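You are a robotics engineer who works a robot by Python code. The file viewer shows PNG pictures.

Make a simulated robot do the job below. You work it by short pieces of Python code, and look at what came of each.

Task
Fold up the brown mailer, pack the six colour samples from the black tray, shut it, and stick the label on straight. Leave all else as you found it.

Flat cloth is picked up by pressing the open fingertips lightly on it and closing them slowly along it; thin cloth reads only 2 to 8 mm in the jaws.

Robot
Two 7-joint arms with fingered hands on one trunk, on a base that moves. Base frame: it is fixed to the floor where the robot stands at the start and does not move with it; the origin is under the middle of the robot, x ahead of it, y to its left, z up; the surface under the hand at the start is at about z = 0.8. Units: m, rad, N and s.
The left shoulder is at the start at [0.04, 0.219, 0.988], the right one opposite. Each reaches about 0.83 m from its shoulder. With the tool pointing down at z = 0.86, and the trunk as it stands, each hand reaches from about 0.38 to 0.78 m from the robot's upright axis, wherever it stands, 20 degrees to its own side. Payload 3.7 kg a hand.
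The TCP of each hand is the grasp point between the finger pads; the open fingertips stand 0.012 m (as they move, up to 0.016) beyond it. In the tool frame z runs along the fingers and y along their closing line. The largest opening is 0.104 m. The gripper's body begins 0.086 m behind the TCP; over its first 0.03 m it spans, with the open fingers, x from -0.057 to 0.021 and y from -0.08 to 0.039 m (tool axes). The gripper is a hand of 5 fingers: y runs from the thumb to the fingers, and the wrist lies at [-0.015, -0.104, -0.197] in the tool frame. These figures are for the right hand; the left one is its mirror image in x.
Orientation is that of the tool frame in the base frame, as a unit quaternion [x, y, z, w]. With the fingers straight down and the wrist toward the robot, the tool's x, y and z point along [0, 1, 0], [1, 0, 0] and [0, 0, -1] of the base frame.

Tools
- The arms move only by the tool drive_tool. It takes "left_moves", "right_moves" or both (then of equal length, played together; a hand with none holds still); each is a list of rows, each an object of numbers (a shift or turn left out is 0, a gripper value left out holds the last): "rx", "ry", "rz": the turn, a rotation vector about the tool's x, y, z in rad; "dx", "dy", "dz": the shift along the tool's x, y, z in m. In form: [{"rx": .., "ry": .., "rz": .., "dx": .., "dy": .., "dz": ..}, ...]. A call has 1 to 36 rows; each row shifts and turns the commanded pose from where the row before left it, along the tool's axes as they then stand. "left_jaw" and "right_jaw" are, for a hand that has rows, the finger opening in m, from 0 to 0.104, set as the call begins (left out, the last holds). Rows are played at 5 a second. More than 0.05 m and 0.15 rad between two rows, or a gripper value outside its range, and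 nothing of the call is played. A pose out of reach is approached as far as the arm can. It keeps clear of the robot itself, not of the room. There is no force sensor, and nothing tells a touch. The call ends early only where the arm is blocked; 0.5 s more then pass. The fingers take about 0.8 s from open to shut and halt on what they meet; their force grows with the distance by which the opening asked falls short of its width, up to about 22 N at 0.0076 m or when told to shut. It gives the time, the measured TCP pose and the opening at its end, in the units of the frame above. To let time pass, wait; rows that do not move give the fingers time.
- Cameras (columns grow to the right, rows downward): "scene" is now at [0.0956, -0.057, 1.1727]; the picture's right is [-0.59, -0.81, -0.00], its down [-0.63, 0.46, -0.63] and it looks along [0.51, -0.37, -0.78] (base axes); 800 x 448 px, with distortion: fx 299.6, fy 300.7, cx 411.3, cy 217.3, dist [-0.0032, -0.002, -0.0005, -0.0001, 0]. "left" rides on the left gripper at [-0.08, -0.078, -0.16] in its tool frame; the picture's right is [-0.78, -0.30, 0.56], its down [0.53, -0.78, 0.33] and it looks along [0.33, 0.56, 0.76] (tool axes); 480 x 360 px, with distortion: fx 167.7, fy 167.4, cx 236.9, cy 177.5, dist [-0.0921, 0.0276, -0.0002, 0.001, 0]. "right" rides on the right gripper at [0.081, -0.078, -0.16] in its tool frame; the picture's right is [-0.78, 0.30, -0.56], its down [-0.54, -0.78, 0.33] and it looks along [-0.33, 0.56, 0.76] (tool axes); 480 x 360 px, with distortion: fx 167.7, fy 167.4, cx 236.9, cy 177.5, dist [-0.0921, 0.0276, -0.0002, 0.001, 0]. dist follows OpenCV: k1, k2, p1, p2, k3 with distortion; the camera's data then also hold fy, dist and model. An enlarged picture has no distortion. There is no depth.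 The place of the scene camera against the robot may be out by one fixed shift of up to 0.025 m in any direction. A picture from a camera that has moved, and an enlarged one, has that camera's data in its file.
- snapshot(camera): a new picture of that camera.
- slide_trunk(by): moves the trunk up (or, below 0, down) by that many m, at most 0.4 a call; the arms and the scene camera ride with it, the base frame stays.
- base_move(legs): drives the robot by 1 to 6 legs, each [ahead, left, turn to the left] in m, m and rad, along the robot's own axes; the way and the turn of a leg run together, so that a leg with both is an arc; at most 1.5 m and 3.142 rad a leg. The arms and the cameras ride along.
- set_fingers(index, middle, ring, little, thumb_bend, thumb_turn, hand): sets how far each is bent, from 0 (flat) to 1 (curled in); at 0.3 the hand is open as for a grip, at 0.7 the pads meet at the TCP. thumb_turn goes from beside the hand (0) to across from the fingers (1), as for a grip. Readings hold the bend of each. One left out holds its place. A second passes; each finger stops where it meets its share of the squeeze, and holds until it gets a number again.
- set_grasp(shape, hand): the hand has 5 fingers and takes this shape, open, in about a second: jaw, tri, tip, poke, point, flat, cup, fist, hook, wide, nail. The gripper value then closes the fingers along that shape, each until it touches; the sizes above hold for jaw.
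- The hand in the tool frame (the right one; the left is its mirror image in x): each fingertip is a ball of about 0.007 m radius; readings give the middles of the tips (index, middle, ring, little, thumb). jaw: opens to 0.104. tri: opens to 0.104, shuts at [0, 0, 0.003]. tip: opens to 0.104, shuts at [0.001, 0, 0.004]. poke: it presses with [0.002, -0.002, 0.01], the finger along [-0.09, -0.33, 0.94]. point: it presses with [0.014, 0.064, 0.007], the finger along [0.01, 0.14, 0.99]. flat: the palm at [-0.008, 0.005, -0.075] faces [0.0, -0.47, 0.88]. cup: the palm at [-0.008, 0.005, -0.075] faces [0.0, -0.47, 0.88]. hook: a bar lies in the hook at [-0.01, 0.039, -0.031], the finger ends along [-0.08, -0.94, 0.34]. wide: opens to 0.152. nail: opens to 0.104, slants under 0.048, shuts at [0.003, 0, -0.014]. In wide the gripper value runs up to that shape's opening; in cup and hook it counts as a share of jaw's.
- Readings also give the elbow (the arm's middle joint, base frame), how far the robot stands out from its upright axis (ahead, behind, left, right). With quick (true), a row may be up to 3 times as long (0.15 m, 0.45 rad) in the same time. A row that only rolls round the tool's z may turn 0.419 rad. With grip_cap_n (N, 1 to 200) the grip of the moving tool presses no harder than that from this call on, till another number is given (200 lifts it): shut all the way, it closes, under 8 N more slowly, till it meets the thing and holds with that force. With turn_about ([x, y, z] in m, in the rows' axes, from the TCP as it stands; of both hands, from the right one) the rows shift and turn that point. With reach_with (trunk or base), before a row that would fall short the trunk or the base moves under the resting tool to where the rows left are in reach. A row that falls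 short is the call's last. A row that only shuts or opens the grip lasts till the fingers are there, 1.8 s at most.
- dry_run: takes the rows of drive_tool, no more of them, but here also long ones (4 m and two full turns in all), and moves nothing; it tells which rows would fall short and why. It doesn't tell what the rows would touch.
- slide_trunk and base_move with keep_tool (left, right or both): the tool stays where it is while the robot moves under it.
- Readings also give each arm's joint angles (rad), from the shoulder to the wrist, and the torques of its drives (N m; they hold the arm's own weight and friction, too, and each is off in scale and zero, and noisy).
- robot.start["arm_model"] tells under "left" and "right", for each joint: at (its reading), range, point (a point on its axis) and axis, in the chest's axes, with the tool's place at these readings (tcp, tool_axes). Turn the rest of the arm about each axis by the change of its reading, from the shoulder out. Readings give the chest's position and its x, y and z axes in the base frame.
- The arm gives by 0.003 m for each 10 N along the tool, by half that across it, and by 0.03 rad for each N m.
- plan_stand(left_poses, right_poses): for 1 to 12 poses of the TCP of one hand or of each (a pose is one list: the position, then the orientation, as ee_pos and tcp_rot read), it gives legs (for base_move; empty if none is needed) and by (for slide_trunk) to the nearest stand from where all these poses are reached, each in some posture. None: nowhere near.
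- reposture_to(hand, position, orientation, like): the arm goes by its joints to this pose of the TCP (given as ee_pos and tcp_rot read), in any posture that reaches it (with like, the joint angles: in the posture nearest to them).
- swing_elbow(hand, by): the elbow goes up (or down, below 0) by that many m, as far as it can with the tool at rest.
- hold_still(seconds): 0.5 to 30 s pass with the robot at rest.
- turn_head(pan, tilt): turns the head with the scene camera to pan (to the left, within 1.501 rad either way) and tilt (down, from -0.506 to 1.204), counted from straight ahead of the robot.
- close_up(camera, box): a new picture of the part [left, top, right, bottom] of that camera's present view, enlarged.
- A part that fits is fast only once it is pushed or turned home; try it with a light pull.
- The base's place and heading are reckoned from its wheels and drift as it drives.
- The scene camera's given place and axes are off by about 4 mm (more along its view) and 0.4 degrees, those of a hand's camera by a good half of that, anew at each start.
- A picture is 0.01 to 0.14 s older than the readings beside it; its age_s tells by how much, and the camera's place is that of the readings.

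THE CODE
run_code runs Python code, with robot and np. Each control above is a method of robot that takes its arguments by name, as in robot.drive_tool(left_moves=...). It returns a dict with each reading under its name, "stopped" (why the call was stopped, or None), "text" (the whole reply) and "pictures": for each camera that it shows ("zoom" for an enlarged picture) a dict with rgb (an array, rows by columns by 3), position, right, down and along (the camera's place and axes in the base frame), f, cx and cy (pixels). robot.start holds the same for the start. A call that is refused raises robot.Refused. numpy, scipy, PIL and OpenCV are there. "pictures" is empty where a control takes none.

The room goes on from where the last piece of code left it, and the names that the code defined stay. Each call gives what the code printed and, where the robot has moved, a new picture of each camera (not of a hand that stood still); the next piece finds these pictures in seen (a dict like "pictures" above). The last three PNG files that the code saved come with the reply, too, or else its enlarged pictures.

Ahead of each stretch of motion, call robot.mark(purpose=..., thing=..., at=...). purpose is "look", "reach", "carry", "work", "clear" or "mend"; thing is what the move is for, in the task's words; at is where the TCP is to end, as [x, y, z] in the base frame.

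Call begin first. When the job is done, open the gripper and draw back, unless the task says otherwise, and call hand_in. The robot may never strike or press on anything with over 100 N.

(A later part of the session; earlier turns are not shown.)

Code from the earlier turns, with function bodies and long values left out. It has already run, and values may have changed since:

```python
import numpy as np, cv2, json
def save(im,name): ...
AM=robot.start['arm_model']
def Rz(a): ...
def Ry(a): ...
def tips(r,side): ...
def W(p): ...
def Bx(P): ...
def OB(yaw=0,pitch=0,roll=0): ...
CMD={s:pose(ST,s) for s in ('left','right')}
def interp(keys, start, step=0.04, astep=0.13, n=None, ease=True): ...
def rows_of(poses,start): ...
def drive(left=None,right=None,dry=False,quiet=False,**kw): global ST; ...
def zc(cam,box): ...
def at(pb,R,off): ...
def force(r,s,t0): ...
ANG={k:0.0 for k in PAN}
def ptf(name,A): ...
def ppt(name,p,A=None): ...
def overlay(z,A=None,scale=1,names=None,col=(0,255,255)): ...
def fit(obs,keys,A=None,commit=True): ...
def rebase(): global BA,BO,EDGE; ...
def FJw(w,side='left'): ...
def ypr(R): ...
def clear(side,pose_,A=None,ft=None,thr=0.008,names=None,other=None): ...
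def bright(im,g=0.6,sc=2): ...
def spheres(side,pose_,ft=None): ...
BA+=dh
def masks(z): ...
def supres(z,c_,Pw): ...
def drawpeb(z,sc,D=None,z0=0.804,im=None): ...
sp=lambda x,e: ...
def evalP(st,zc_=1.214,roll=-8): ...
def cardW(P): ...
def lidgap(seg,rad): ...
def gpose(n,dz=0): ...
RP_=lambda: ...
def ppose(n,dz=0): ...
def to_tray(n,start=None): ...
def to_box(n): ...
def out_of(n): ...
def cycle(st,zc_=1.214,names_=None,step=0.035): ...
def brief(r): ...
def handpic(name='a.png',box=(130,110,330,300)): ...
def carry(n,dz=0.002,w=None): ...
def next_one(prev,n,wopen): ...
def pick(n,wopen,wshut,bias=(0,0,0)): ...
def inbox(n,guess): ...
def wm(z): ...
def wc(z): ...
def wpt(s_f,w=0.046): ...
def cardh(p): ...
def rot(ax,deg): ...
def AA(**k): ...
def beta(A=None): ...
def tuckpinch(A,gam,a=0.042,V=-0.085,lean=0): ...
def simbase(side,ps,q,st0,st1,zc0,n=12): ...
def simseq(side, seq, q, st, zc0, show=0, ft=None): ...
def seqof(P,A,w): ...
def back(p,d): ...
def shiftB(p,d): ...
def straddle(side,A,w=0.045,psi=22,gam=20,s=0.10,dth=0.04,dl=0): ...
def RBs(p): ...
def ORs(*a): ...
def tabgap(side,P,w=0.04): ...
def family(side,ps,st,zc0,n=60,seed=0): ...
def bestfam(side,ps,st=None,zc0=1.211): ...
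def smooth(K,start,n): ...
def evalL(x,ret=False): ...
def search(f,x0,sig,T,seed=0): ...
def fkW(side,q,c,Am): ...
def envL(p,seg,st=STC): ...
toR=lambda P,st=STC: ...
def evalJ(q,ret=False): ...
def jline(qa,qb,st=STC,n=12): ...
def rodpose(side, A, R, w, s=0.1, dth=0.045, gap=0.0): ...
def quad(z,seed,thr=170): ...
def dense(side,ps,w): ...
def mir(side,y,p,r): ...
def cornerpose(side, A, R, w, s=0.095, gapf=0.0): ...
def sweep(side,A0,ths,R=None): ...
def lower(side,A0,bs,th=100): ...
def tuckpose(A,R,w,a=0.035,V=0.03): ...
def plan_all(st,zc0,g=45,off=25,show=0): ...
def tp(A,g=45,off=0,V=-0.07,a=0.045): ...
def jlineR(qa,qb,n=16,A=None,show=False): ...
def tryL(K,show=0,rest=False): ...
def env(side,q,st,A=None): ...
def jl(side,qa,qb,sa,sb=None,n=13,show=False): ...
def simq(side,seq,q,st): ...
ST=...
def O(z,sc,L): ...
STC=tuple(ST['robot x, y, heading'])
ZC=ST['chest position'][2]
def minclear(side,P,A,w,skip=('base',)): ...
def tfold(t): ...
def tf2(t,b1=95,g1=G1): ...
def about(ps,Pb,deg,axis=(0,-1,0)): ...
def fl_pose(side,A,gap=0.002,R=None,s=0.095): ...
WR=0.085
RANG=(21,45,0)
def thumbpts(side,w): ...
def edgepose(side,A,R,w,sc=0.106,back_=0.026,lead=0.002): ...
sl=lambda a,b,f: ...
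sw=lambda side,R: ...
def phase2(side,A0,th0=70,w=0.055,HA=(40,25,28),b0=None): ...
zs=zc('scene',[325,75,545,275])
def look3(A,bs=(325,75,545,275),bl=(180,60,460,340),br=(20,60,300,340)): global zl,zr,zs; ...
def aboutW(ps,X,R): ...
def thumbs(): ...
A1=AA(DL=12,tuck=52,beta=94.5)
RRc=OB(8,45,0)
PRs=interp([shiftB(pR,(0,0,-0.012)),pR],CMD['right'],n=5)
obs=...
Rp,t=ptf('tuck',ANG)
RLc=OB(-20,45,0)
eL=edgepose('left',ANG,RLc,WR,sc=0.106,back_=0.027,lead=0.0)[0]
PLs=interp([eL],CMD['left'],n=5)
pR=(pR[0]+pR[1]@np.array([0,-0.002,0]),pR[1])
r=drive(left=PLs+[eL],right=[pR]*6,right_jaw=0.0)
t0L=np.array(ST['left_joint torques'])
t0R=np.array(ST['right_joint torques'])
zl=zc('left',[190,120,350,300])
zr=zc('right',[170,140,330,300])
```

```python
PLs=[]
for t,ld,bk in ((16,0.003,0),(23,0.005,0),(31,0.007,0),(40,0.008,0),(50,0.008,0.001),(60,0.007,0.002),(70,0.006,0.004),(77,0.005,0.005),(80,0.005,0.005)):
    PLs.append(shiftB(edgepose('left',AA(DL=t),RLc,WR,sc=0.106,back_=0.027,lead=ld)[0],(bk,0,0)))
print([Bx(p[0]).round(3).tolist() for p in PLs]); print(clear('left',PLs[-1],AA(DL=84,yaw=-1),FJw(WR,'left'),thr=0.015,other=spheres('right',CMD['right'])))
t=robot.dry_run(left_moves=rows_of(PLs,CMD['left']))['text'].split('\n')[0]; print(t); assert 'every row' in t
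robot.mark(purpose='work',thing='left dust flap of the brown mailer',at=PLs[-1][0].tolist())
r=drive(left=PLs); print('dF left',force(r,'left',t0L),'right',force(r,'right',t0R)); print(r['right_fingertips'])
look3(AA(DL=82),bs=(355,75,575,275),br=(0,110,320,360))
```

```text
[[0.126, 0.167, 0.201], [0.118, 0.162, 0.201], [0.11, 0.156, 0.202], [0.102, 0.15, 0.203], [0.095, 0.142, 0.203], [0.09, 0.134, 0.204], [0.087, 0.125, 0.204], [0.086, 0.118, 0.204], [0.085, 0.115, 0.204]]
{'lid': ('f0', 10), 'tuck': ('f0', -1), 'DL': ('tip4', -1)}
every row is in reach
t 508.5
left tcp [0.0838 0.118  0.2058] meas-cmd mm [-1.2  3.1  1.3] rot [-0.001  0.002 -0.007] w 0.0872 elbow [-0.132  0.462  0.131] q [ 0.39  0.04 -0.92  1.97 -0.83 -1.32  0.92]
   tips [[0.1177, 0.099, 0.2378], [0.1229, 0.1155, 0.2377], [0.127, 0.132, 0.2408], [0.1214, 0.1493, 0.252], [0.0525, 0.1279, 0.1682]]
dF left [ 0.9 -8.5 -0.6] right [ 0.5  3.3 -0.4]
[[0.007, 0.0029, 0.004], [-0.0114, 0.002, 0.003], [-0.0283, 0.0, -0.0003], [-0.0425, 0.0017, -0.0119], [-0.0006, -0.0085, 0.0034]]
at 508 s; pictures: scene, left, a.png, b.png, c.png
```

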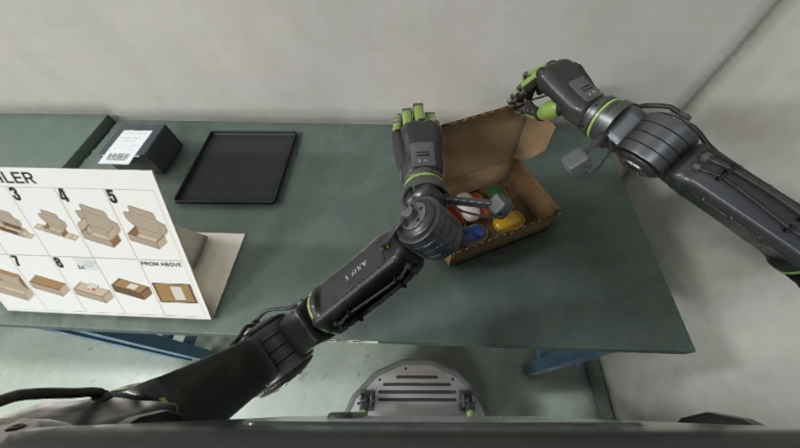

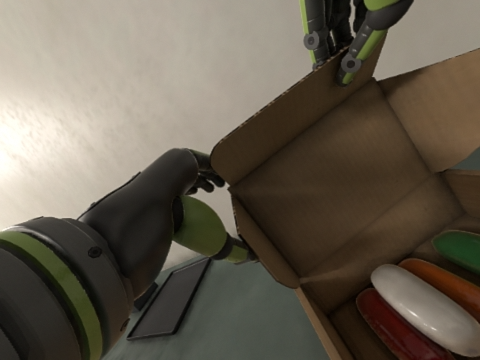

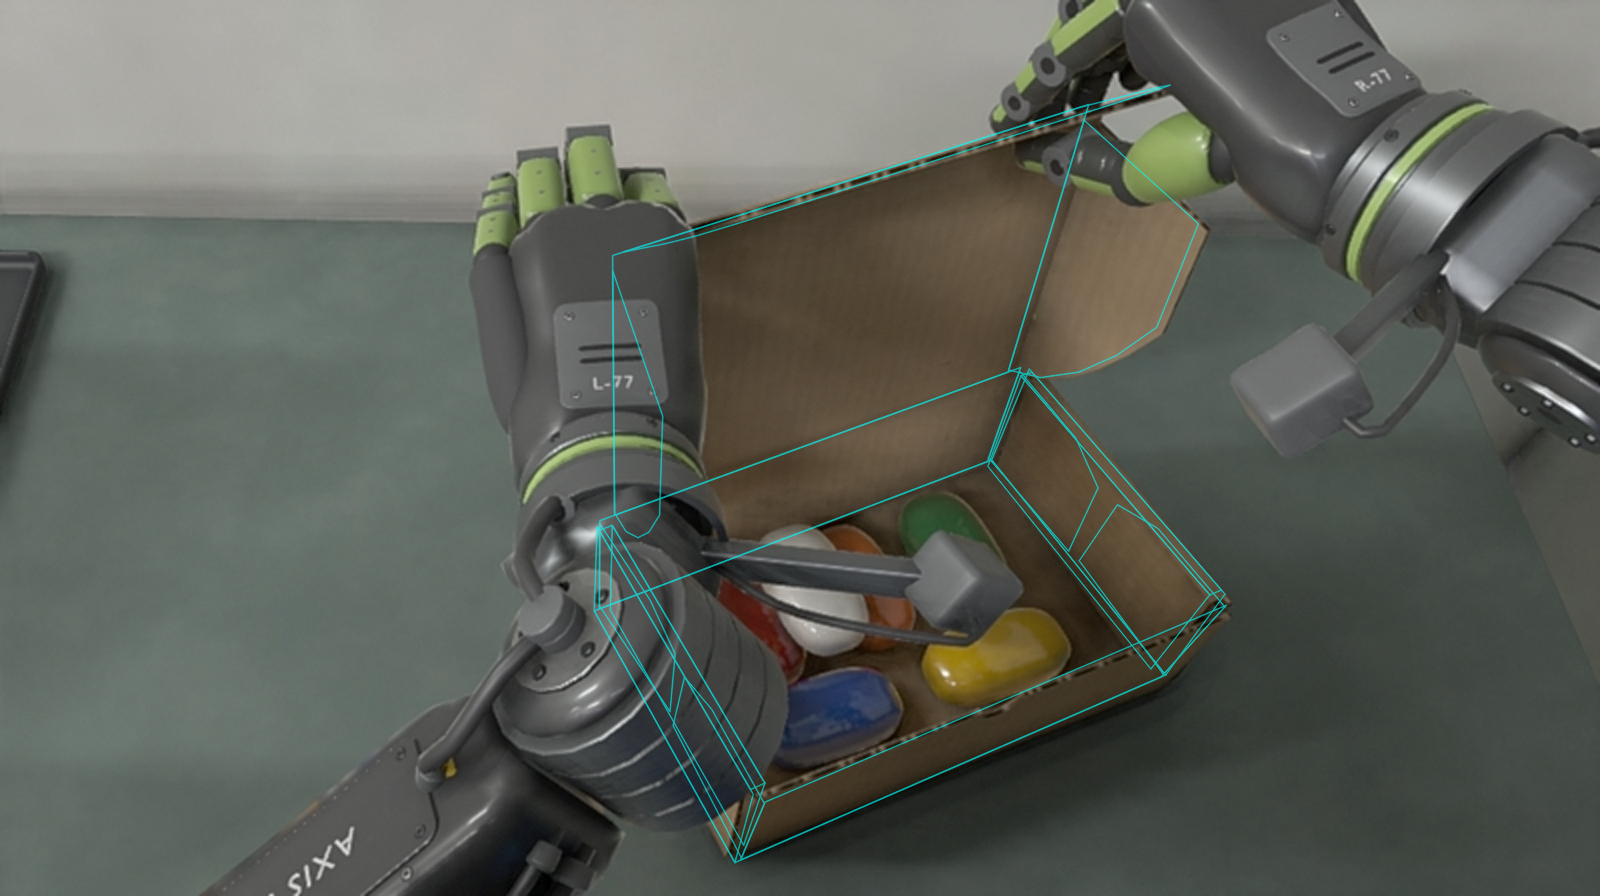

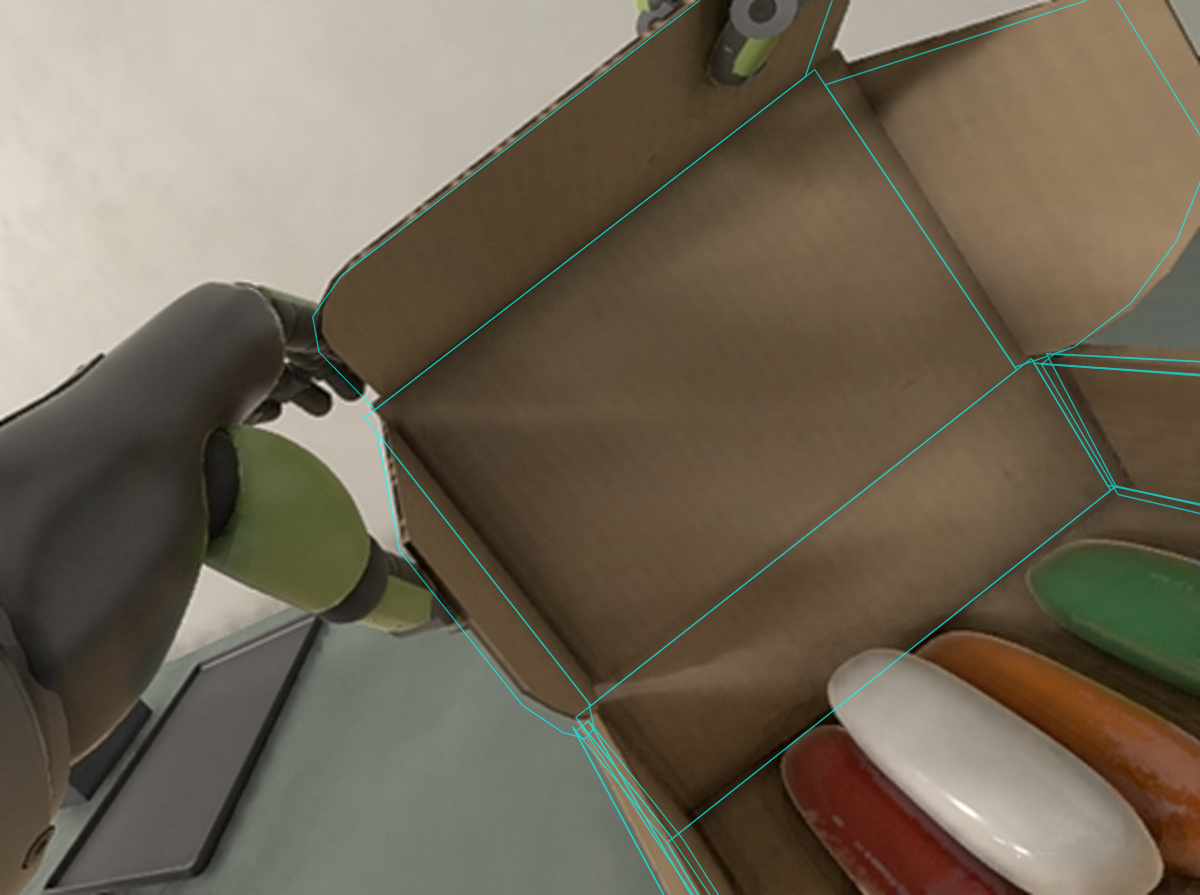

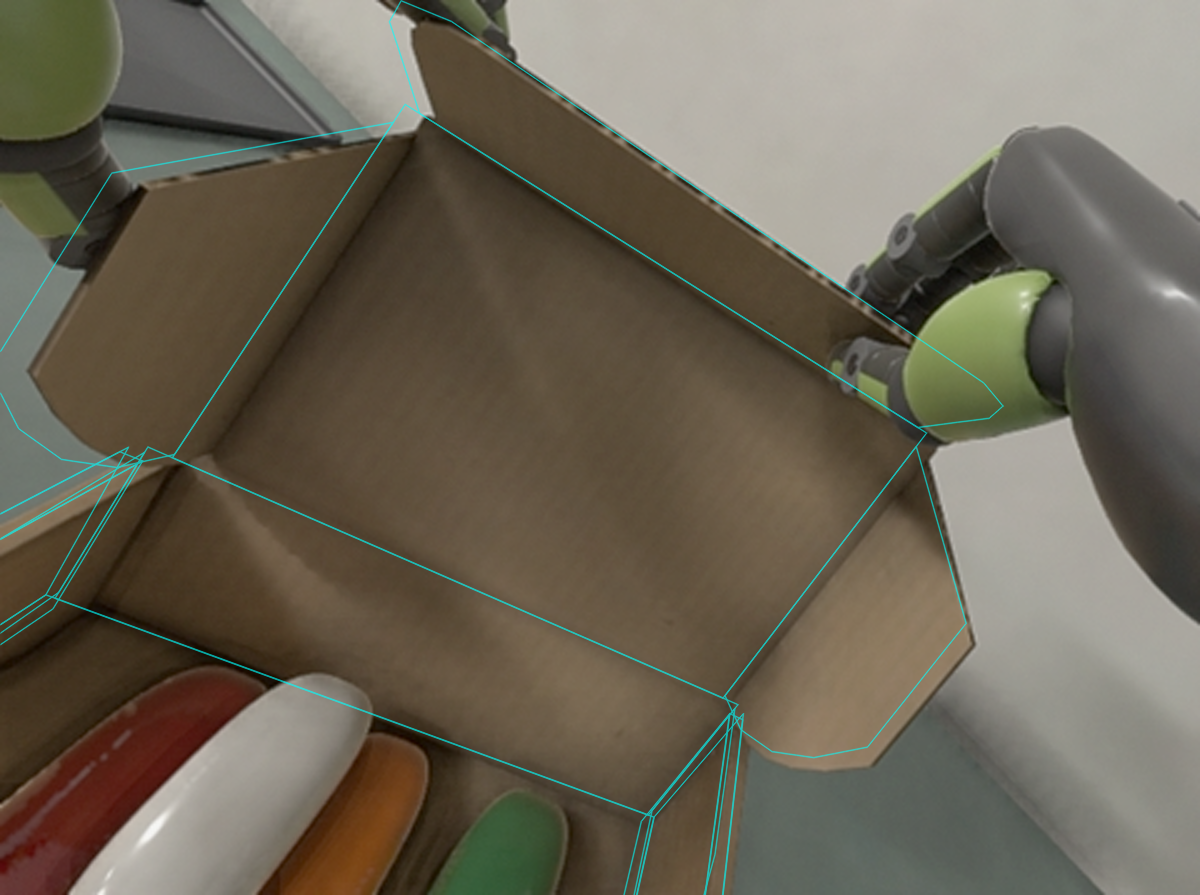

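```python
import inspect
obs=O(zs,2,[(729,855,'base',(-0.079,0.126)),(1228,617,'F',(-0.1525,-0.123)),(1209,230,'DR',(0.277,-0.179)),(1167,330,'DR',(0.22,-0.179))])+O(zl,2.5,[(839,50,'lid',(0.3065,-0.115)),(1027,357,'lid',(0.1525,-0.115)),(596,686,'lid',(0.1525,0.115)),(408,543,'DL',(0.277,0.179))])+O(zr,2.5,[(143,186,'DL',(0.277,0.179)),(28,373,'DL',(0.22,0.179)),(422,117,'lid',(0.3065,0.115)),(974,645,'DR',(0.277,-0.179)),(873,766,'DR',(0.22,-0.179))])
A=fit(obs,['x','y','yaw','lid','DL','DR'],AA(DL=82),commit=False)
print(beta(A))
look3(A)
print(ST['text'][:3000])
```

```text
{'x': 0.0011, 'y': -0.0024, 'yaw': -1.9, 'lid': -1.4, 'DL': 82.1, 'DR': 70.9} res mm [1.  3.3 1.2 1.5 1.3 3.2 1.3 0.9 0.8 0.4 1.7 0.5 0.3]
93.84773563312557
clock: 508.5
left_ee_pos: [0.4791, -0.2609, 1.0058]
left_tcp_rot: [0.657, 0.65, 0.268, 0.272]
left_gripper_width: 0.0872
left_shape: jaw
left_bend: [0.37, 0.38, 0.38, 0.38, 0.36, 0.97]
left_fingertips: [[-0.0061, 0.0498, 0.0044], [0.0112, 0.0491, 0.0039], [0.0281, 0.05, 0.0003], [0.0423, 0.0499, -0.0156], [-0.0016, -0.0497, 0.0035]]
left_joint angles: [0.389, 0.037, -0.916, 1.967, -0.831, -1.318, 0.923]
left_joint torques: [10.13, -3.69, 2.18, 6.03, -0.73, 1.2, 0.17]
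left_elbow: [0.1597, -0.0105, 0.9307]
right_ee_pos: [0.5161, -0.429, 1.0601]
right_tcp_rot: [0.49, 0.783, 0.325, 0.204]
right_gripper_width: 0.0002
right_shape: jaw
right_bend: [0.71, 0.71, 0.72, 0.72, 0.69, 1.0]
right_fingertips: [[0.007, 0.0029, 0.004], [-0.0114, 0.002, 0.003], [-0.0283, 0.0, -0.0003], [-0.0425, 0.0017, -0.0119], [-0.0006, -0.0085, 0.0034]]
right_joint angles: [0.717, 1.035, -0.819, 2.004, 0.463, -0.374, 0.731]
right_joint torques: [14.88, 3.93, 7.36, 3.02, 0.11, 0.91, 0.18]
right_elbow: [0.0947, -0.704, 1.0962]
left joints allow a turn about the tool's z of: [5.236, -0.349]
trunk travel left (down, up): [-0.454, 0.017]
robot x, y, heading: [-0.0325, -0.2091, -0.081]
stands out: [0.59, 0.303, 0.288, 0.564]
chest position: [-0.0277, -0.2128, 1.2178]
chest axes: [[0.9966, -0.0826, -0.0019], [0.0826, 0.9966, 0.0018], [0.0017, -0.002, 1.0]]
head pan, tilt: [0.0, 0.998]
at 508 s; pictures: a.png, b.png, c.png
```

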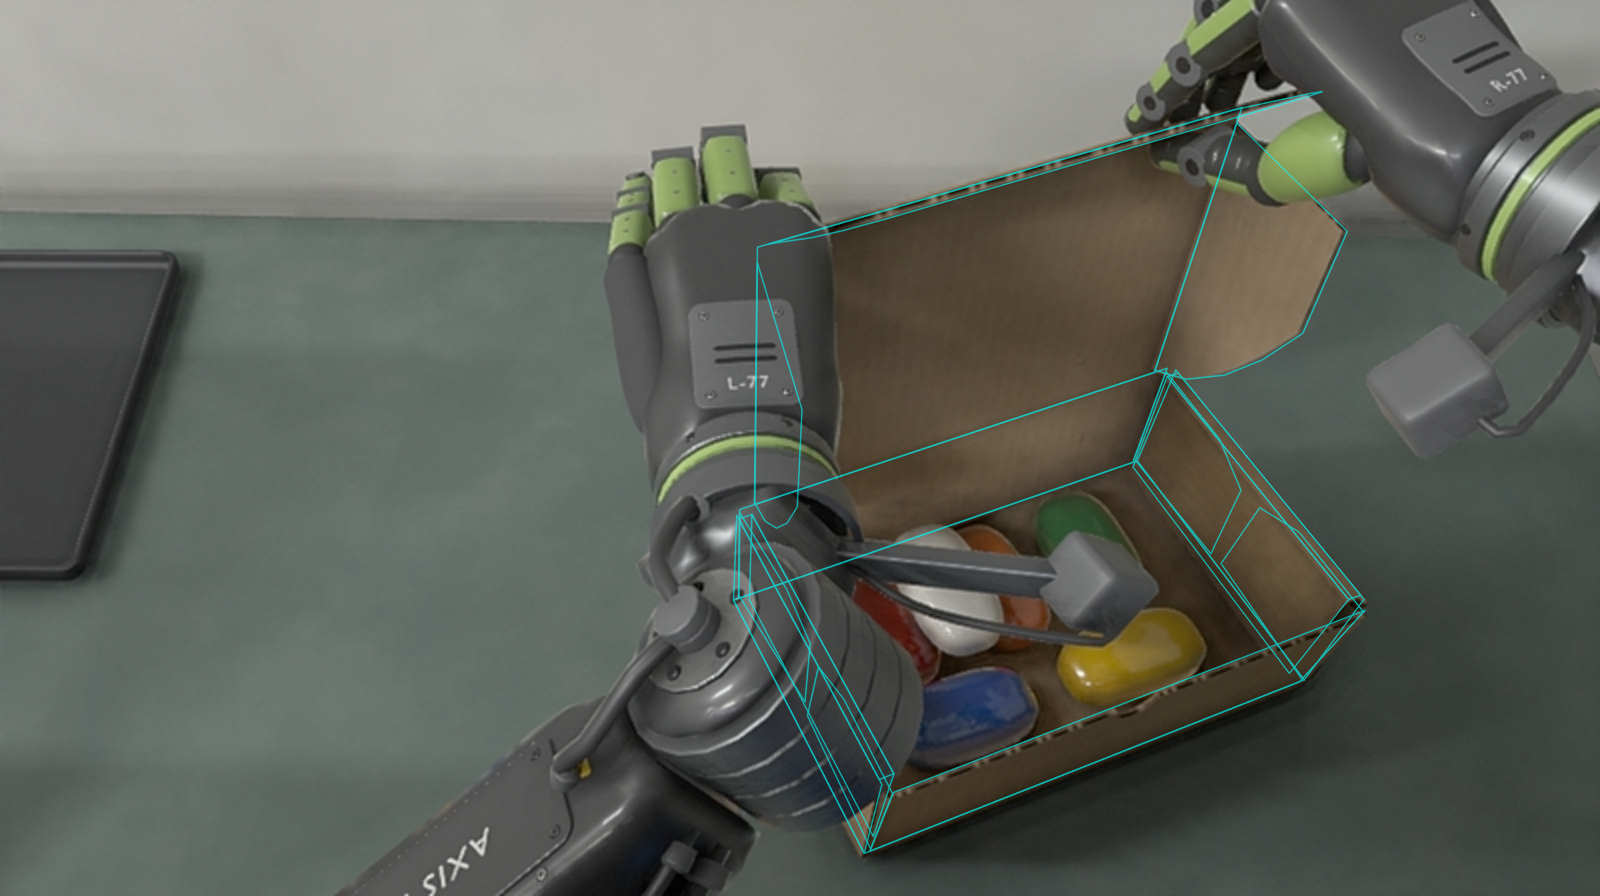

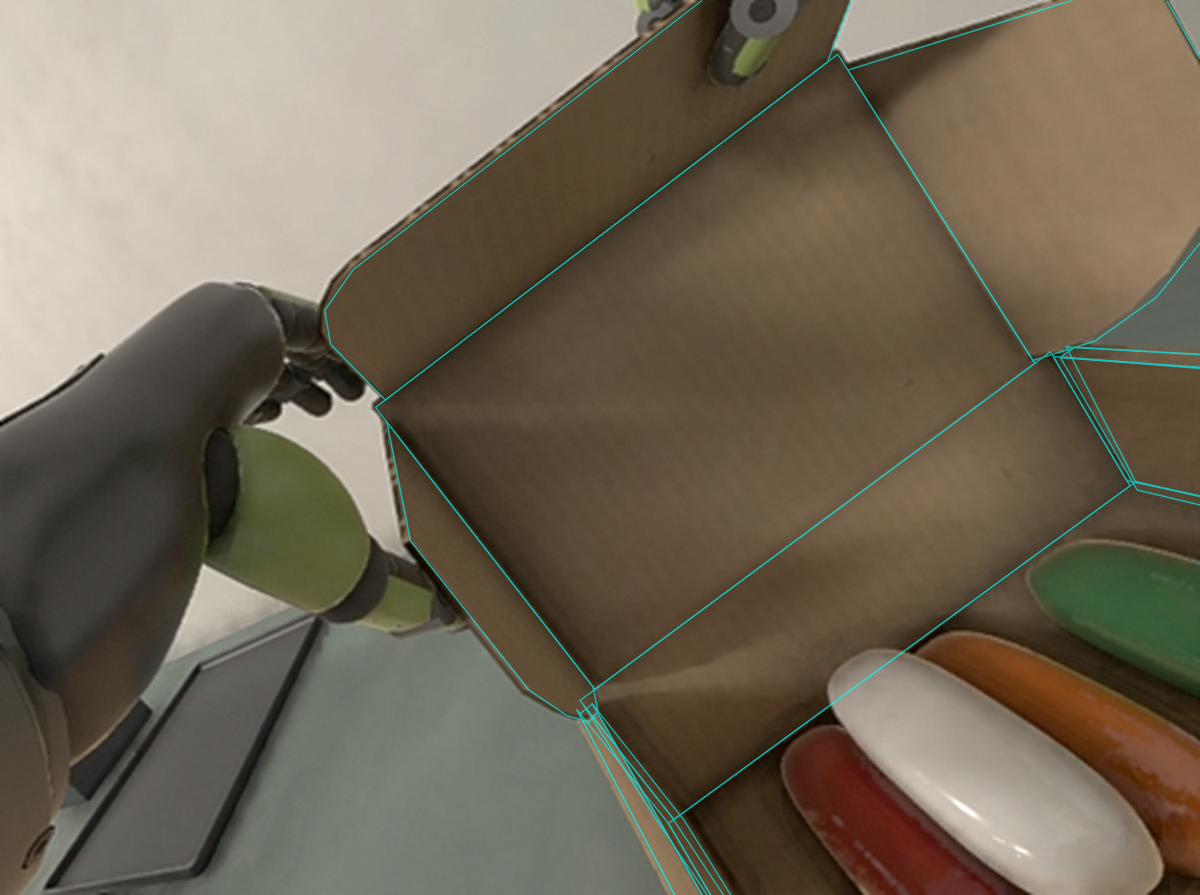

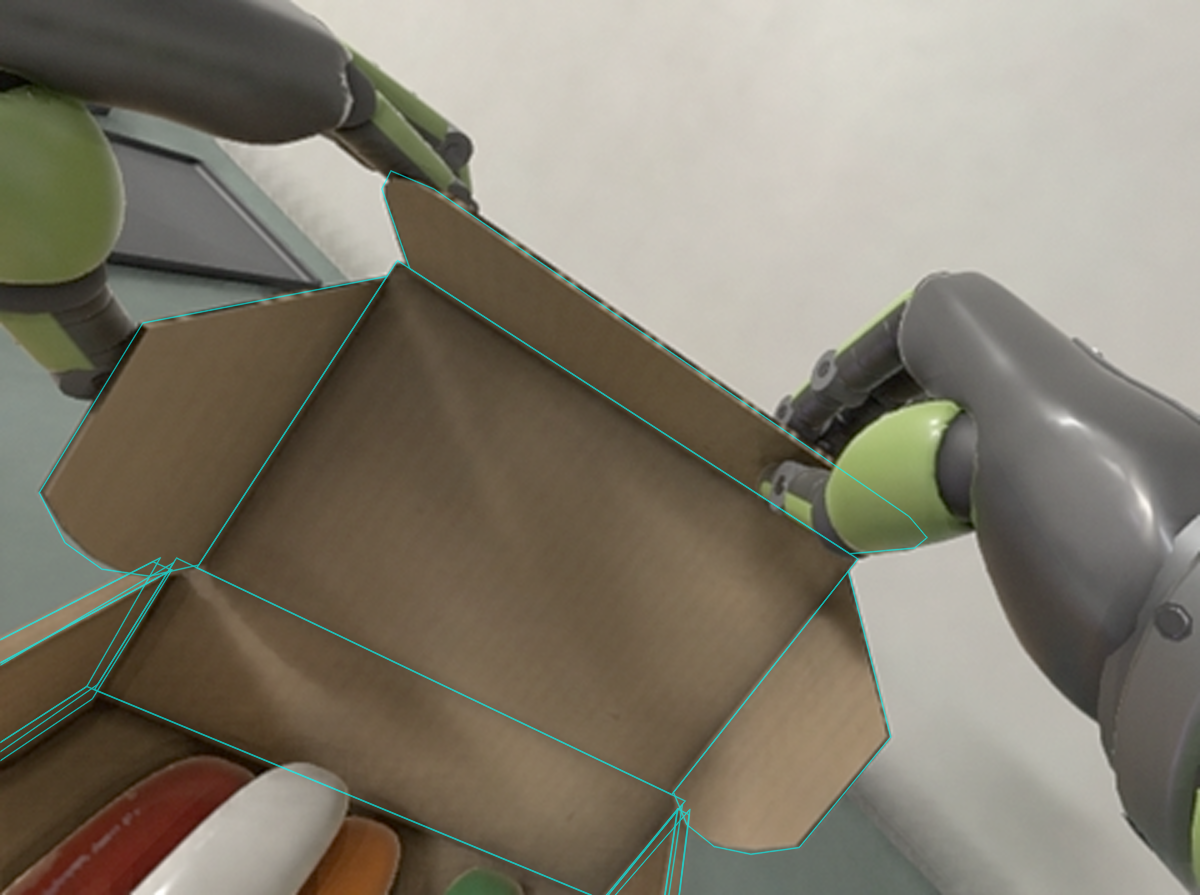

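```python
ANG.update(A); rebase()
thumbs()
print(np.array(AM['left']['range']).round(2).tolist()); print(np.array(AM['right']['range']).round(2).tolist())
print(RANG)
qL=np.array(ST['left_joint angles']); qR=np.array(ST['right_joint angles'])
Rp,t=ptf('tuck',ANG); print('right tips on tuck',((Bx(tips(ST,'right'))-t)@Rp-[0.3065,0,0]).round(4)); print(ypr(CMD['right'][1]))
Rp,t=ptf('lid',ANG); print('left tips on lid',((Bx(tips(ST,'left'))-t)@Rp-[0.1525,0,0]).round(4))
S=phase2('left',ANG)
for ps,A_,w in S:
    Rp,t=ptf('lid',A_); T=Bx(ps[0]+np.array(FJw(w,'left'))@ps[1].T)
    print(round(beta(A_)),A_['DL'],ypr(ps[1]),((T-t)@Rp-[0.1525,0,0]).round(3).tolist(),clear('left',ps,A_,FJw(w,'left')))
print(simseq('left',S,qL,STC,ZC,1)[1])
```

```text
frame [ 0.4419 -0.4022  0.8   ] 17.824784483395042 edge -0.11122113343458358
left [-18.1  45.    0. ] thumb [0.0471 0.1319 0.1682] on flap [ 0.089   0.0431 -0.0111] {'lid': ('f0', 10), 'tuck': ('f0', 4), 'DL': ('tip4', 2)}
right [ 8.2 45.   0. ] thumb [ 0.059  -0.0494  0.2517] on flap [ 0.173  -0.0115  0.0734] {'tuck': ('tip0', -4)}
[[-1.15, 2.97], [-0.4, 2.57], [-2.57, 2.57], [0.03, 2.51], [-2.86, 2.86], [-2.01, 2.01], [-3.0, 3.0]]
[[-1.15, 2.97], [-0.4, 2.57], [-2.57, 2.57], [0.03, 2.51], [-2.86, 2.86], [-2.01, 2.01], [-3.0, 3.0]]
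(21, 45, 0)
right tips on tuck [[ 0.0388 -0.0407 -0.0041]
 [ 0.038  -0.0591 -0.005 ]
 [ 0.0396 -0.0763 -0.0048]
 [ 0.0495 -0.0914 -0.0086]
 [ 0.0392 -0.0494  0.0064]]
[ 8.2 45.   0. ]
left tips on lid [[ 0.1628  0.1052 -0.0201]
 [ 0.163   0.1219 -0.0248]
 [ 0.1664  0.1385 -0.0281]
 [ 0.1771  0.1556 -0.0212]
 [ 0.089   0.1319  0.0411]]
94 78 [-26.5  39.3  -6.4] [[0.142, 0.105, -0.019], [0.14, 0.12, -0.026], [0.142, 0.136, -0.032], [0.151, 0.153, -0.031], [0.095, 0.13, 0.027]] {'lid': ('f0', 0), 'tuck': ('f0', 0), 'DL': ('tip4', 0)}
93 86 [-31.5  34.1 -13.2] [[0.136, 0.098, -0.018], [0.132, 0.112, -0.027], [0.132, 0.128, -0.034], [0.14, 0.145, -0.037], [0.095, 0.127, 0.031]] {'lid': ('f0', 0), 'tuck': ('f0', 0), 'DL': ('tip4', 0)}
91 94 [-36.   29.4 -20.4] [[0.129, 0.09, -0.016], [0.123, 0.103, -0.026], [0.12, 0.118, -0.034], [0.127, 0.135, -0.04], [0.095, 0.122, 0.037]] {'lid': ('f0', 0), 'tuck': ('f0', 0), 'DL': ('tip4', 0)}
87 99 [-40.  25. -28.] [[0.12, 0.082, -0.01], [0.111, 0.094, -0.02], [0.106, 0.107, -0.029], [0.11, 0.124, -0.037], [0.095, 0.117, 0.045]] {'lid': ('f0', 0), 'tuck': ('f0', 0), 'DL': ('tip4', 0)}
80 100 [-40.  25. -28.] [[0.113, 0.08, -0.008], [0.103, 0.092, -0.016], [0.097, 0.106, -0.024], [0.1, 0.123, -0.033], [0.095, 0.116, 0.05]] {'lid': ('tip0', 0), 'tuck': ('f0', 2), 'DL': ('tip4', 0)}
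72 100 [-40.  25. -28.] [[0.105, 0.08, -0.008], [0.094, 0.092, -0.015], [0.086, 0.105, -0.022], [0.088, 0.122, -0.031], [0.095, 0.115, 0.052]] {'lid': ('tip0', 0), 'tuck': ('f0', 8), 'DL': ('tip4', 0)}
64 100 [-40.  25. -28.] [[0.096, 0.08, -0.008], [0.085, 0.091, -0.013], [0.076, 0.105, -0.019], [0.076, 0.122, -0.028], [0.095, 0.115, 0.053]] {'lid': ('tip0', 0), 'DL': ('tip4', 0)}
56 100 [-40.  25. -28.] [[0.088, 0.08, -0.008], [0.076, 0.091, -0.011], [0.066, 0.105, -0.016], [0.065, 0.122, -0.026], [0.095, 0.115, 0.053]] {'lid': ('tip0', 0), 'DL': ('tip4', 0)}
48 100 [-40.  25. -28.] [[0.079, 0.08, -0.008], [0.067, 0.092, -0.01], [0.057, 0.106, -0.013], [0.055, 0.122, -0.022], [0.095, 0.115, 0.051]] {'lid': ('tip0', 0), 'DL': ('tip4', 0)}
41 100 [-40.  25. -28.] [[0.072, 0.081, -0.008], [0.06, 0.092, -0.008], [0.049, 0.106, -0.011], [0.046, 0.123, -0.019], [0.095, 0.116, 0.049]] {'lid': ('tip0', 0), 'DL': ('tip4', 0)}
0 e0.000 m0.49 card0.155 cab0.476 lid0.129 tab0.070 sw0.36 dq0.30 el [0.17 0.02 0.93] [ 0.4   0.12 -0.82  2.02 -0.53 -1.21  0.89]
1 e0.000 m0.47 card0.144 cab0.476 lid0.137 tab0.074 sw0.35 dq0.25 el [0.17 0.03 0.93] [ 0.41  0.15 -0.74  2.04 -0.28 -1.18  0.87]
2 e0.000 m0.48 card0.133 cab0.476 lid0.137 tab0.078 sw0.35 dq0.25 el [0.18 0.04 0.94] [ 0.43  0.19 -0.69  2.04 -0.03 -1.14  0.85]
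3 e0.000 m0.50 card0.125 cab0.476 lid0.135 tab0.081 sw0.36 dq0.23 el [0.18 0.05 0.94] [ 0.44  0.22 -0.65  2.02  0.2  -1.09  0.84]
4 e0.000 m0.47 card0.133 cab0.476 lid0.132 tab0.075 sw0.35 dq0.05 el [0.17 0.05 0.93] [ 0.4   0.21 -0.67  2.04  0.15 -1.09  0.85]
5 e0.000 m0.45 card0.140 cab0.476 lid0.129 tab0.069 sw0.35 dq0.05 el [0.16 0.05 0.93] [ 0.35  0.2  -0.69  2.06  0.1  -1.07  0.86]
6 e0.000 m0.45 card0.146 cab0.476 lid0.126 tab0.064 sw0.35 dq0.04 el [0.14 0.05 0.92] [ 0.31  0.2  -0.71  2.06  0.06 -1.05  0.87]
7 e0.000 m0.46 card0.152 cab0.476 lid0.126 tab0.060 sw0.35 dq0.04 el [0.13 0.05 0.92] [ 0.28  0.2  -0.72  2.06  0.03 -1.01  0.88]
8 e0.000 m0.47 card0.156 cab0.476 lid0.127 tab0.057 sw0.35 dq0.04 el [0.12 0.05 0.92] [ 0.25  0.21 -0.73  2.04  0.   -0.97  0.88]
9 e0.000 m0.49 card0.159 cab0.476 lid0.128 tab0.056 sw0.36 dq0.03 el [0.12 0.05 0.92] [ 0.22  0.21 -0.73  2.03 -0.01 -0.94  0.89]
err 0.0002 marg 0.45 card 0.125 cab 0.476 lid 0.126 table 0.056 sw 0.35 dq 0.30
at 508 s; pictures: none, as the robot has not moved
```

```python
def rpin(A,pitch,yaw=8.2):
    R=OB(yaw,pitch,0); return (W(ppt('tuck',PINL,A))-R@PINT,R)
Rp,t=ptf('tuck',ANG); p0,R0=CMD['right']; PINT=np.array([0,-0.002,0.0035]); PINL=(Bx(p0+R0@PINT)-t)@Rp; print(PINL)
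b0=beta(); 
for yaw in (8.2,15,22):
  for pe in (58,65):
    seq=[]
    for f in np.linspace(0,1,9):
        A_=AA(beta=b0+(73-b0)*f,tuck=52+6*f); seq.append((rpin(A_,45+(pe-45)*f,8.2+(yaw-8.2)*f),A_,0.0))
    q,txt=simseq('right',seq,qR,STC,ZC); print(yaw,pe,txt,q.round(2),Bx(seq[-1][0][0]).round(3),clear('right',seq[-1][0],A_,FJw(0,'right')))
print()
A_=AA(beta=73,tuck=58,DL=93)
for w in (0.055,0.07,0.085):
  for HA in ((40,25,28),(35,30,20),(30,30,20),(30,40,15),(40,35,15),(25,25,25)):
    R=mir('left',*HA); ps,d=cornerpose('left',A_,R,w,s=0.095); Rp,t=ptf('lid',A_); T=Bx(ps[0]+np.array(FJw(w,'left'))@ps[1].T)
    print(w,HA,'d %.3f'%d,((T-t)@Rp-[0.1525,0,0]).round(3)[:2].tolist(),clear('left',ps,A_,FJw(w,'left')))
```

```text
[ 0.3438 -0.0461 -0.0017]
8.2 58 err 0.0000 marg 0.41 card 0.563 cab 0.170 lid 0.145 table 0.167 sw 0.34 dq 0.09 [ 0.04  0.94 -0.29  2.1   0.08 -0.08  0.82] [-0.    -0.046  0.239] {'tuck': ('tip4', -5)}
8.2 65 err 0.0000 marg 0.45 card 0.563 cab 0.168 lid 0.146 table 0.135 sw 0.35 dq 0.11 [-0.03  0.81 -0.21  2.05  0.03  0.07  0.77] [-0.001 -0.046  0.239] {'tuck': ('tip4', -5)}
15 58 err 0.0000 marg 0.48 card 0.563 cab 0.170 lid 0.140 table 0.200 sw 0.35 dq 0.08 [ 0.15  1.06 -0.41  2.02  0.25  0.09  0.76] [-0.    -0.047  0.239] {'tuck': ('tip4', -5)}
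15 65 err 0.0000 marg 0.49 card 0.563 cab 0.170 lid 0.141 table 0.167 sw 0.36 dq 0.10 [ 0.06  0.94 -0.32  1.97  0.19  0.22  0.73] [-0.001 -0.047  0.239] {'tuck': ('tip4', -5)}
22 58 err 0.0000 marg 0.51 card 0.563 cab 0.170 lid 0.136 table 0.210 sw 0.36 dq 0.08 [ 0.38  1.18 -0.7   1.93  0.41  0.29  0.71] [-0.    -0.047  0.239] {'tuck': ('tip4', -5)}
22 65 err 0.0000 marg 0.52 card 0.563 cab 0.170 lid 0.136 table 0.182 sw 0.36 dq 0.10 [ 0.23  1.07 -0.54  1.87  0.34  0.4   0.71] [-0.001 -0.047  0.239] {'tuck': ('tip4', -5)}

0.055 (40, 25, 28) d 0.051 [[0.106, 0.087, -0.008], [0.095, 0.098, -0.015]] {'lid': ('tip0', 0), 'DL': ('tip4', 0)}
0.055 (35, 30, 20) d 0.050 [[0.112, 0.091, -0.01], [0.103, 0.104, -0.018]] {'lid': ('f0', 0), 'tuck': ('f0', 2), 'DL': ('tip4', 0)}
0.055 (30, 30, 20) d 0.052 [[0.111, 0.096, -0.011], [0.103, 0.11, -0.017]] {'lid': ('f0', 0), 'tuck': ('f0', 3), 'DL': ('tip4', 0)}
0.055 (30, 40, 15) d 0.043 [[0.122, 0.1, -0.017], [0.116, 0.114, -0.024]] {'lid': ('f0', 1), 'tuck': ('f0', 3), 'DL': ('tip4', 0)}
0.055 (40, 35, 15) d 0.044 [[0.119, 0.088, -0.013], [0.111, 0.1, -0.021]] {'lid': ('f0', 0), 'tuck': ('f0', 0), 'DL': ('tip4', 0)}
0.055 (25, 25, 25) d 0.058 [[0.104, 0.1, -0.008], [0.095, 0.114, -0.012]] {'lid': ('tip0', 0), 'DL': ('tip4', 0)}
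0.07 (40, 25, 28) d 0.065 [[0.107, 0.079, -0.008], [0.097, 0.091, -0.015]] {'lid': ('tip0', 0), 'tuck': ('f0', 3), 'DL': ('tip4', 0)}
0.07 (35, 30, 20) d 0.059 [[0.115, 0.085, -0.016], [0.106, 0.098, -0.023]] {'lid': ('f0', 1), 'tuck': ('f0', 1), 'DL': ('tip4', 0)}
0.07 (30, 30, 20) d 0.060 [[0.114, 0.091, -0.018], [0.106, 0.105, -0.023]] {'lid': ('f0', 1), 'tuck': ('f0', 2), 'DL': ('tip4', 0)}
0.07 (30, 40, 15) d 0.053 [[0.128, 0.095, -0.021], [0.121, 0.11, -0.027]] {'lid': ('f0', 2), 'tuck': ('f0', 2), 'DL': ('tip4', 0)}
0.07 (40, 35, 15) d 0.053 [[0.123, 0.081, -0.016], [0.116, 0.094, -0.025]] {'lid': ('f0', 0), 'tuck': ('f0', 0), 'DL': ('tip4', 0)}
0.07 (25, 25, 25) d 0.068 [[0.106, 0.096, -0.013], [0.097, 0.11, -0.017]] {'lid': ('f0', 0), 'tuck': ('f0', 7), 'DL': ('f0', 0)}
0.085 (40, 25, 28) d 0.073 [[0.109, 0.072, -0.013], [0.099, 0.084, -0.02]] {'lid': ('f0', 0), 'tuck': ('f0', 1), 'DL': ('f0', 3)}
0.085 (35, 30, 20) d 0.069 [[0.118, 0.08, -0.019], [0.11, 0.093, -0.027]] {'lid': ('f0', 0), 'tuck': ('f0', 0), 'DL': ('tip4', 1)}
0.085 (30, 30, 20) d 0.069 [[0.117, 0.087, -0.022], [0.109, 0.1, -0.028]] {'lid': ('f0', 1), 'tuck': ('f0', 1), 'DL': ('tip4', 2)}
0.085 (30, 40, 15) d 0.066 [[0.134, 0.091, -0.022], [0.127, 0.105, -0.028]] {'lid': ('f0', 0), 'tuck': ('f0', 0), 'DL': ('tip4', 0)}
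0.085 (40, 35, 15) d 0.063 [[0.128, 0.074, -0.019], [0.121, 0.087, -0.028]] {'lid': ('f0', 2), 'tuck': ('f0', 2), 'DL': ('tip4', 0)}
0.085 (25, 25, 25) d 0.076 [[0.107, 0.092, -0.019], [0.098, 0.106, -0.023]] {'lid': ('f0', 1), 'tuck': ('f0', 5), 'DL': ('f0', 1)}
at 508 s; pictures: none, as the robot has not moved
```

```python
FL=np.array(ST['left_fingertips']); pc,Rc=CMD['left']
Rp,t=ptf('DL',ANG); thc=Bx(pc+Rc@FL[4]); Lc=(thc-t)@Rp-[0.1525,0.115,0]; print('cmd thumb on flap',Lc.round(4))
def lpose(A,R,s,d,n=-0.0093,ft=FL[4]): return at(ppt('DL',(0.1525+s,0.115+d,n),A),R,ft)
R1=mir('left',36,29,21); N=13
fs=np.cumsum(np.r_[0.5,np.ones(N-2),0.5]); fs/=fs[-1]
SL=[];SR=[]
for f in fs:
    fb=np.clip((f-0.08)/0.92,0,1); A_=AA(beta=b0+(74-b0)*fb,tuck=52+6*fb,DL=82+9*min(1,f*1.6))
    SL.append((lpose(A_,sl(Rc,R1,f),Lc[0]+(0.09-Lc[0])*f,Lc[1]+(0.052-Lc[1])*f,Lc[2]),A_,0.087)); SR.append((rpin(A_,45+16*fb,8.2+5*fb),A_,0.0))
for (pl,A_,w),(pr,_,_) in zip(SL,SR):
    print(round(beta(A_),1),round(A_['DL']),clear('left',pl,A_,FL,thr=0.02,other=spheres('right',pr,FJw(0,'right'))),clear('right',pr,A_,FJw(0,'right')))
print(simseq('left',SL,qL,STC,ZC)[1]); print(simseq('right',SR,qR,STC,ZC)[1])
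drive(left=[s[0] for s in SL],right=[s[0] for s in SR],dry=True)
```

```text
cmd thumb on flap [ 0.0877  0.0412 -0.0081]
93.8 83 {'lid': ('f0', 10), 'tuck': ('f0', 2), 'DL': ('tip4', -1)} {'tuck': ('tip4', -5)}
92.9 84 {'lid': ('f0', 9), 'tuck': ('f0', 4), 'DL': ('tip4', -1)} {'tuck': ('tip4', -5)}
91.1 85 {'lid': ('f0', 9), 'tuck': ('f0', 6), 'DL': ('tip4', -1)} {'tuck': ('tip4', -5)}
89.3 86 {'lid': ('f0', 9), 'tuck': ('f0', 8), 'DL': ('tip4', -1)} {'tuck': ('tip4', -5)}
87.5 87 {'lid': ('f0', 8), 'tuck': ('f0', 8), 'DL': ('tip4', -1)} {'tuck': ('tip4', -5)}
85.7 89 {'lid': ('f0', 8), 'tuck': ('f0', 8), 'DL': ('tip4', -1)} {'tuck': ('tip4', -5)}
83.9 90 {'lid': ('f0', 9), 'tuck': ('f0', 9), 'DL': ('tip4', -1)} {'tuck': ('tip4', -5)}
82.1 91 {'lid': ('f0', 8), 'tuck': ('f0', 8), 'DL': ('tip4', -1)} {'tuck': ('tip4', -5)}
80.3 91 {'lid': ('f0', 9), 'tuck': ('f0', 9), 'DL': ('tip4', -1)} {'tuck': ('tip4', -5)}
78.5 91 {'lid': ('f0', 10), 'tuck': ('f0', 10), 'DL': ('tip4', -1)} {'tuck': ('tip4', -5)}
76.7 91 {'lid': ('f0', 12), 'tuck': ('f0', 13), 'DL': ('tip4', -1)} {'tuck': ('tip4', -5)}
74.9 91 {'lid': ('f0', 13), 'tuck': ('f0', 14), 'DL': ('tip4', -1)} {'tuck': ('tip4', -5)}
74.0 91 {'lid': ('f0', 14), 'tuck': ('f0', 15), 'DL': ('tip4', -1)} {'tuck': ('tip4', -5)}
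err 0.0001 marg 0.44 card 0.145 cab 0.476 lid 0.124 table 0.067 sw 0.35 dq 0.06
err 0.0001 marg 0.48 card 0.563 cab 0.170 lid 0.142 table 0.176 sw 0.35 dq 0.06
every row is in reach
left fingertips at the last pose, as now bent (base frame): [[0.497, -0.297, 0.996], [0.501, -0.282, 0.99], [0.506, -0.265, 0.987], [0.504, -0.244, 0.995], [0.41, -0.283, 0.949]]
right fingertips at the last pose, as now bent (base frame): [[0.457, -0.437, 1.041], [0.465, -0.453, 1.041], [0.471, -0.47, 1.04], [0.47, -0.487, 1.048], [0.455, -0.447, 1.031]]
at 508 s; pictures: scene
```

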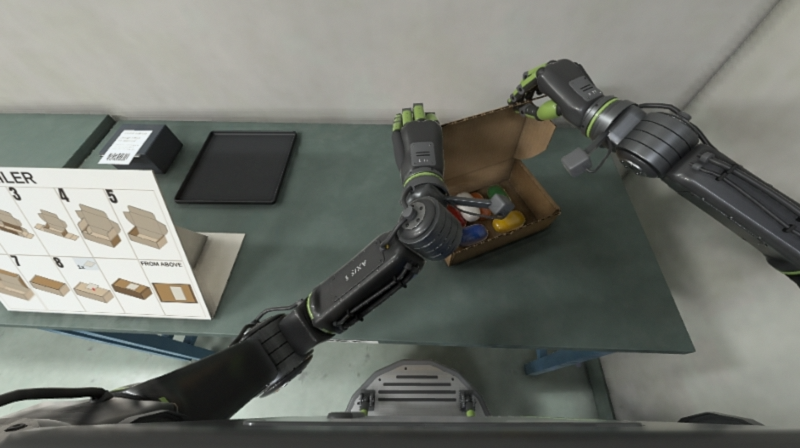

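```python
R0=CMD['right'][1]
def rpin2(A,dp):
    R=Rz(BA)@Ry(-dp)@Rz(-BA)@R0; return (W(ppt('tuck',PINL,A))-R@PINT,R)
SR=[(rpin2(A_,16*np.clip((f-0.08)/0.92,0,1)),A_,0.0) for f,(_,A_,_) in zip(fs,SL)]
print(ypr(SR[-1][0][1]),simseq('right',SR,qR,STC,ZC))
tL0=np.array(ST['left_joint torques']); tR0=np.array(ST['right_joint torques'])
robot.mark(purpose='work',thing='lid of the brown mailer',at=SR[-1][0][0].round(4).tolist())
r=drive(left=[s[0] for s in SL],right=[s[0] for s in SR])
Ap=SL[-1][1]
look3(Ap)
```

```text
[ 7.9 60.8 -2.3] (array([ 0.0247,  0.8838, -0.2636,  2.0828,  0.0501, -0.0277,  0.773 ]), 'err 0.0002 marg 0.43 card 0.563 cab 0.169 lid 0.146 table 0.153 sw 0.34 dq 0.07')
t 511.6
left tcp [0.0464 0.1084 0.175 ] meas-cmd mm [-1.2  1.7  1.4] rot [-0.003  0.002 -0.001] w 0.0871 elbow [-0.109  0.521  0.142] q [ 0.43  0.25 -0.81  2.08 -0.1  -1.14  1.01]
   tips [[0.0843, 0.0828, 0.1961], [0.0931, 0.0964, 0.19], [0.1024, 0.1107, 0.1872], [0.1068, 0.1301, 0.195], [0.0046, 0.1254, 0.1496]]
right tcp [ 0.0001 -0.0464  0.2421] meas-cmd mm [-2.1 -0.2  2. ] rot [-0.007 -0.007 -0.001] w 0.0002 elbow [-0.512 -0.125  0.212] q [ 0.01  0.88 -0.25  2.09  0.05 -0.03  0.77]
   tips [[0.0046, -0.0395, 0.2431], [0.0059, -0.0572, 0.2418], [0.0037, -0.0744, 0.2436], [-0.0037, -0.0894, 0.2513], [-0.0009, -0.0476, 0.2331]]
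at 512 s; pictures: scene, right, left, a.png, b.png, c.png
```

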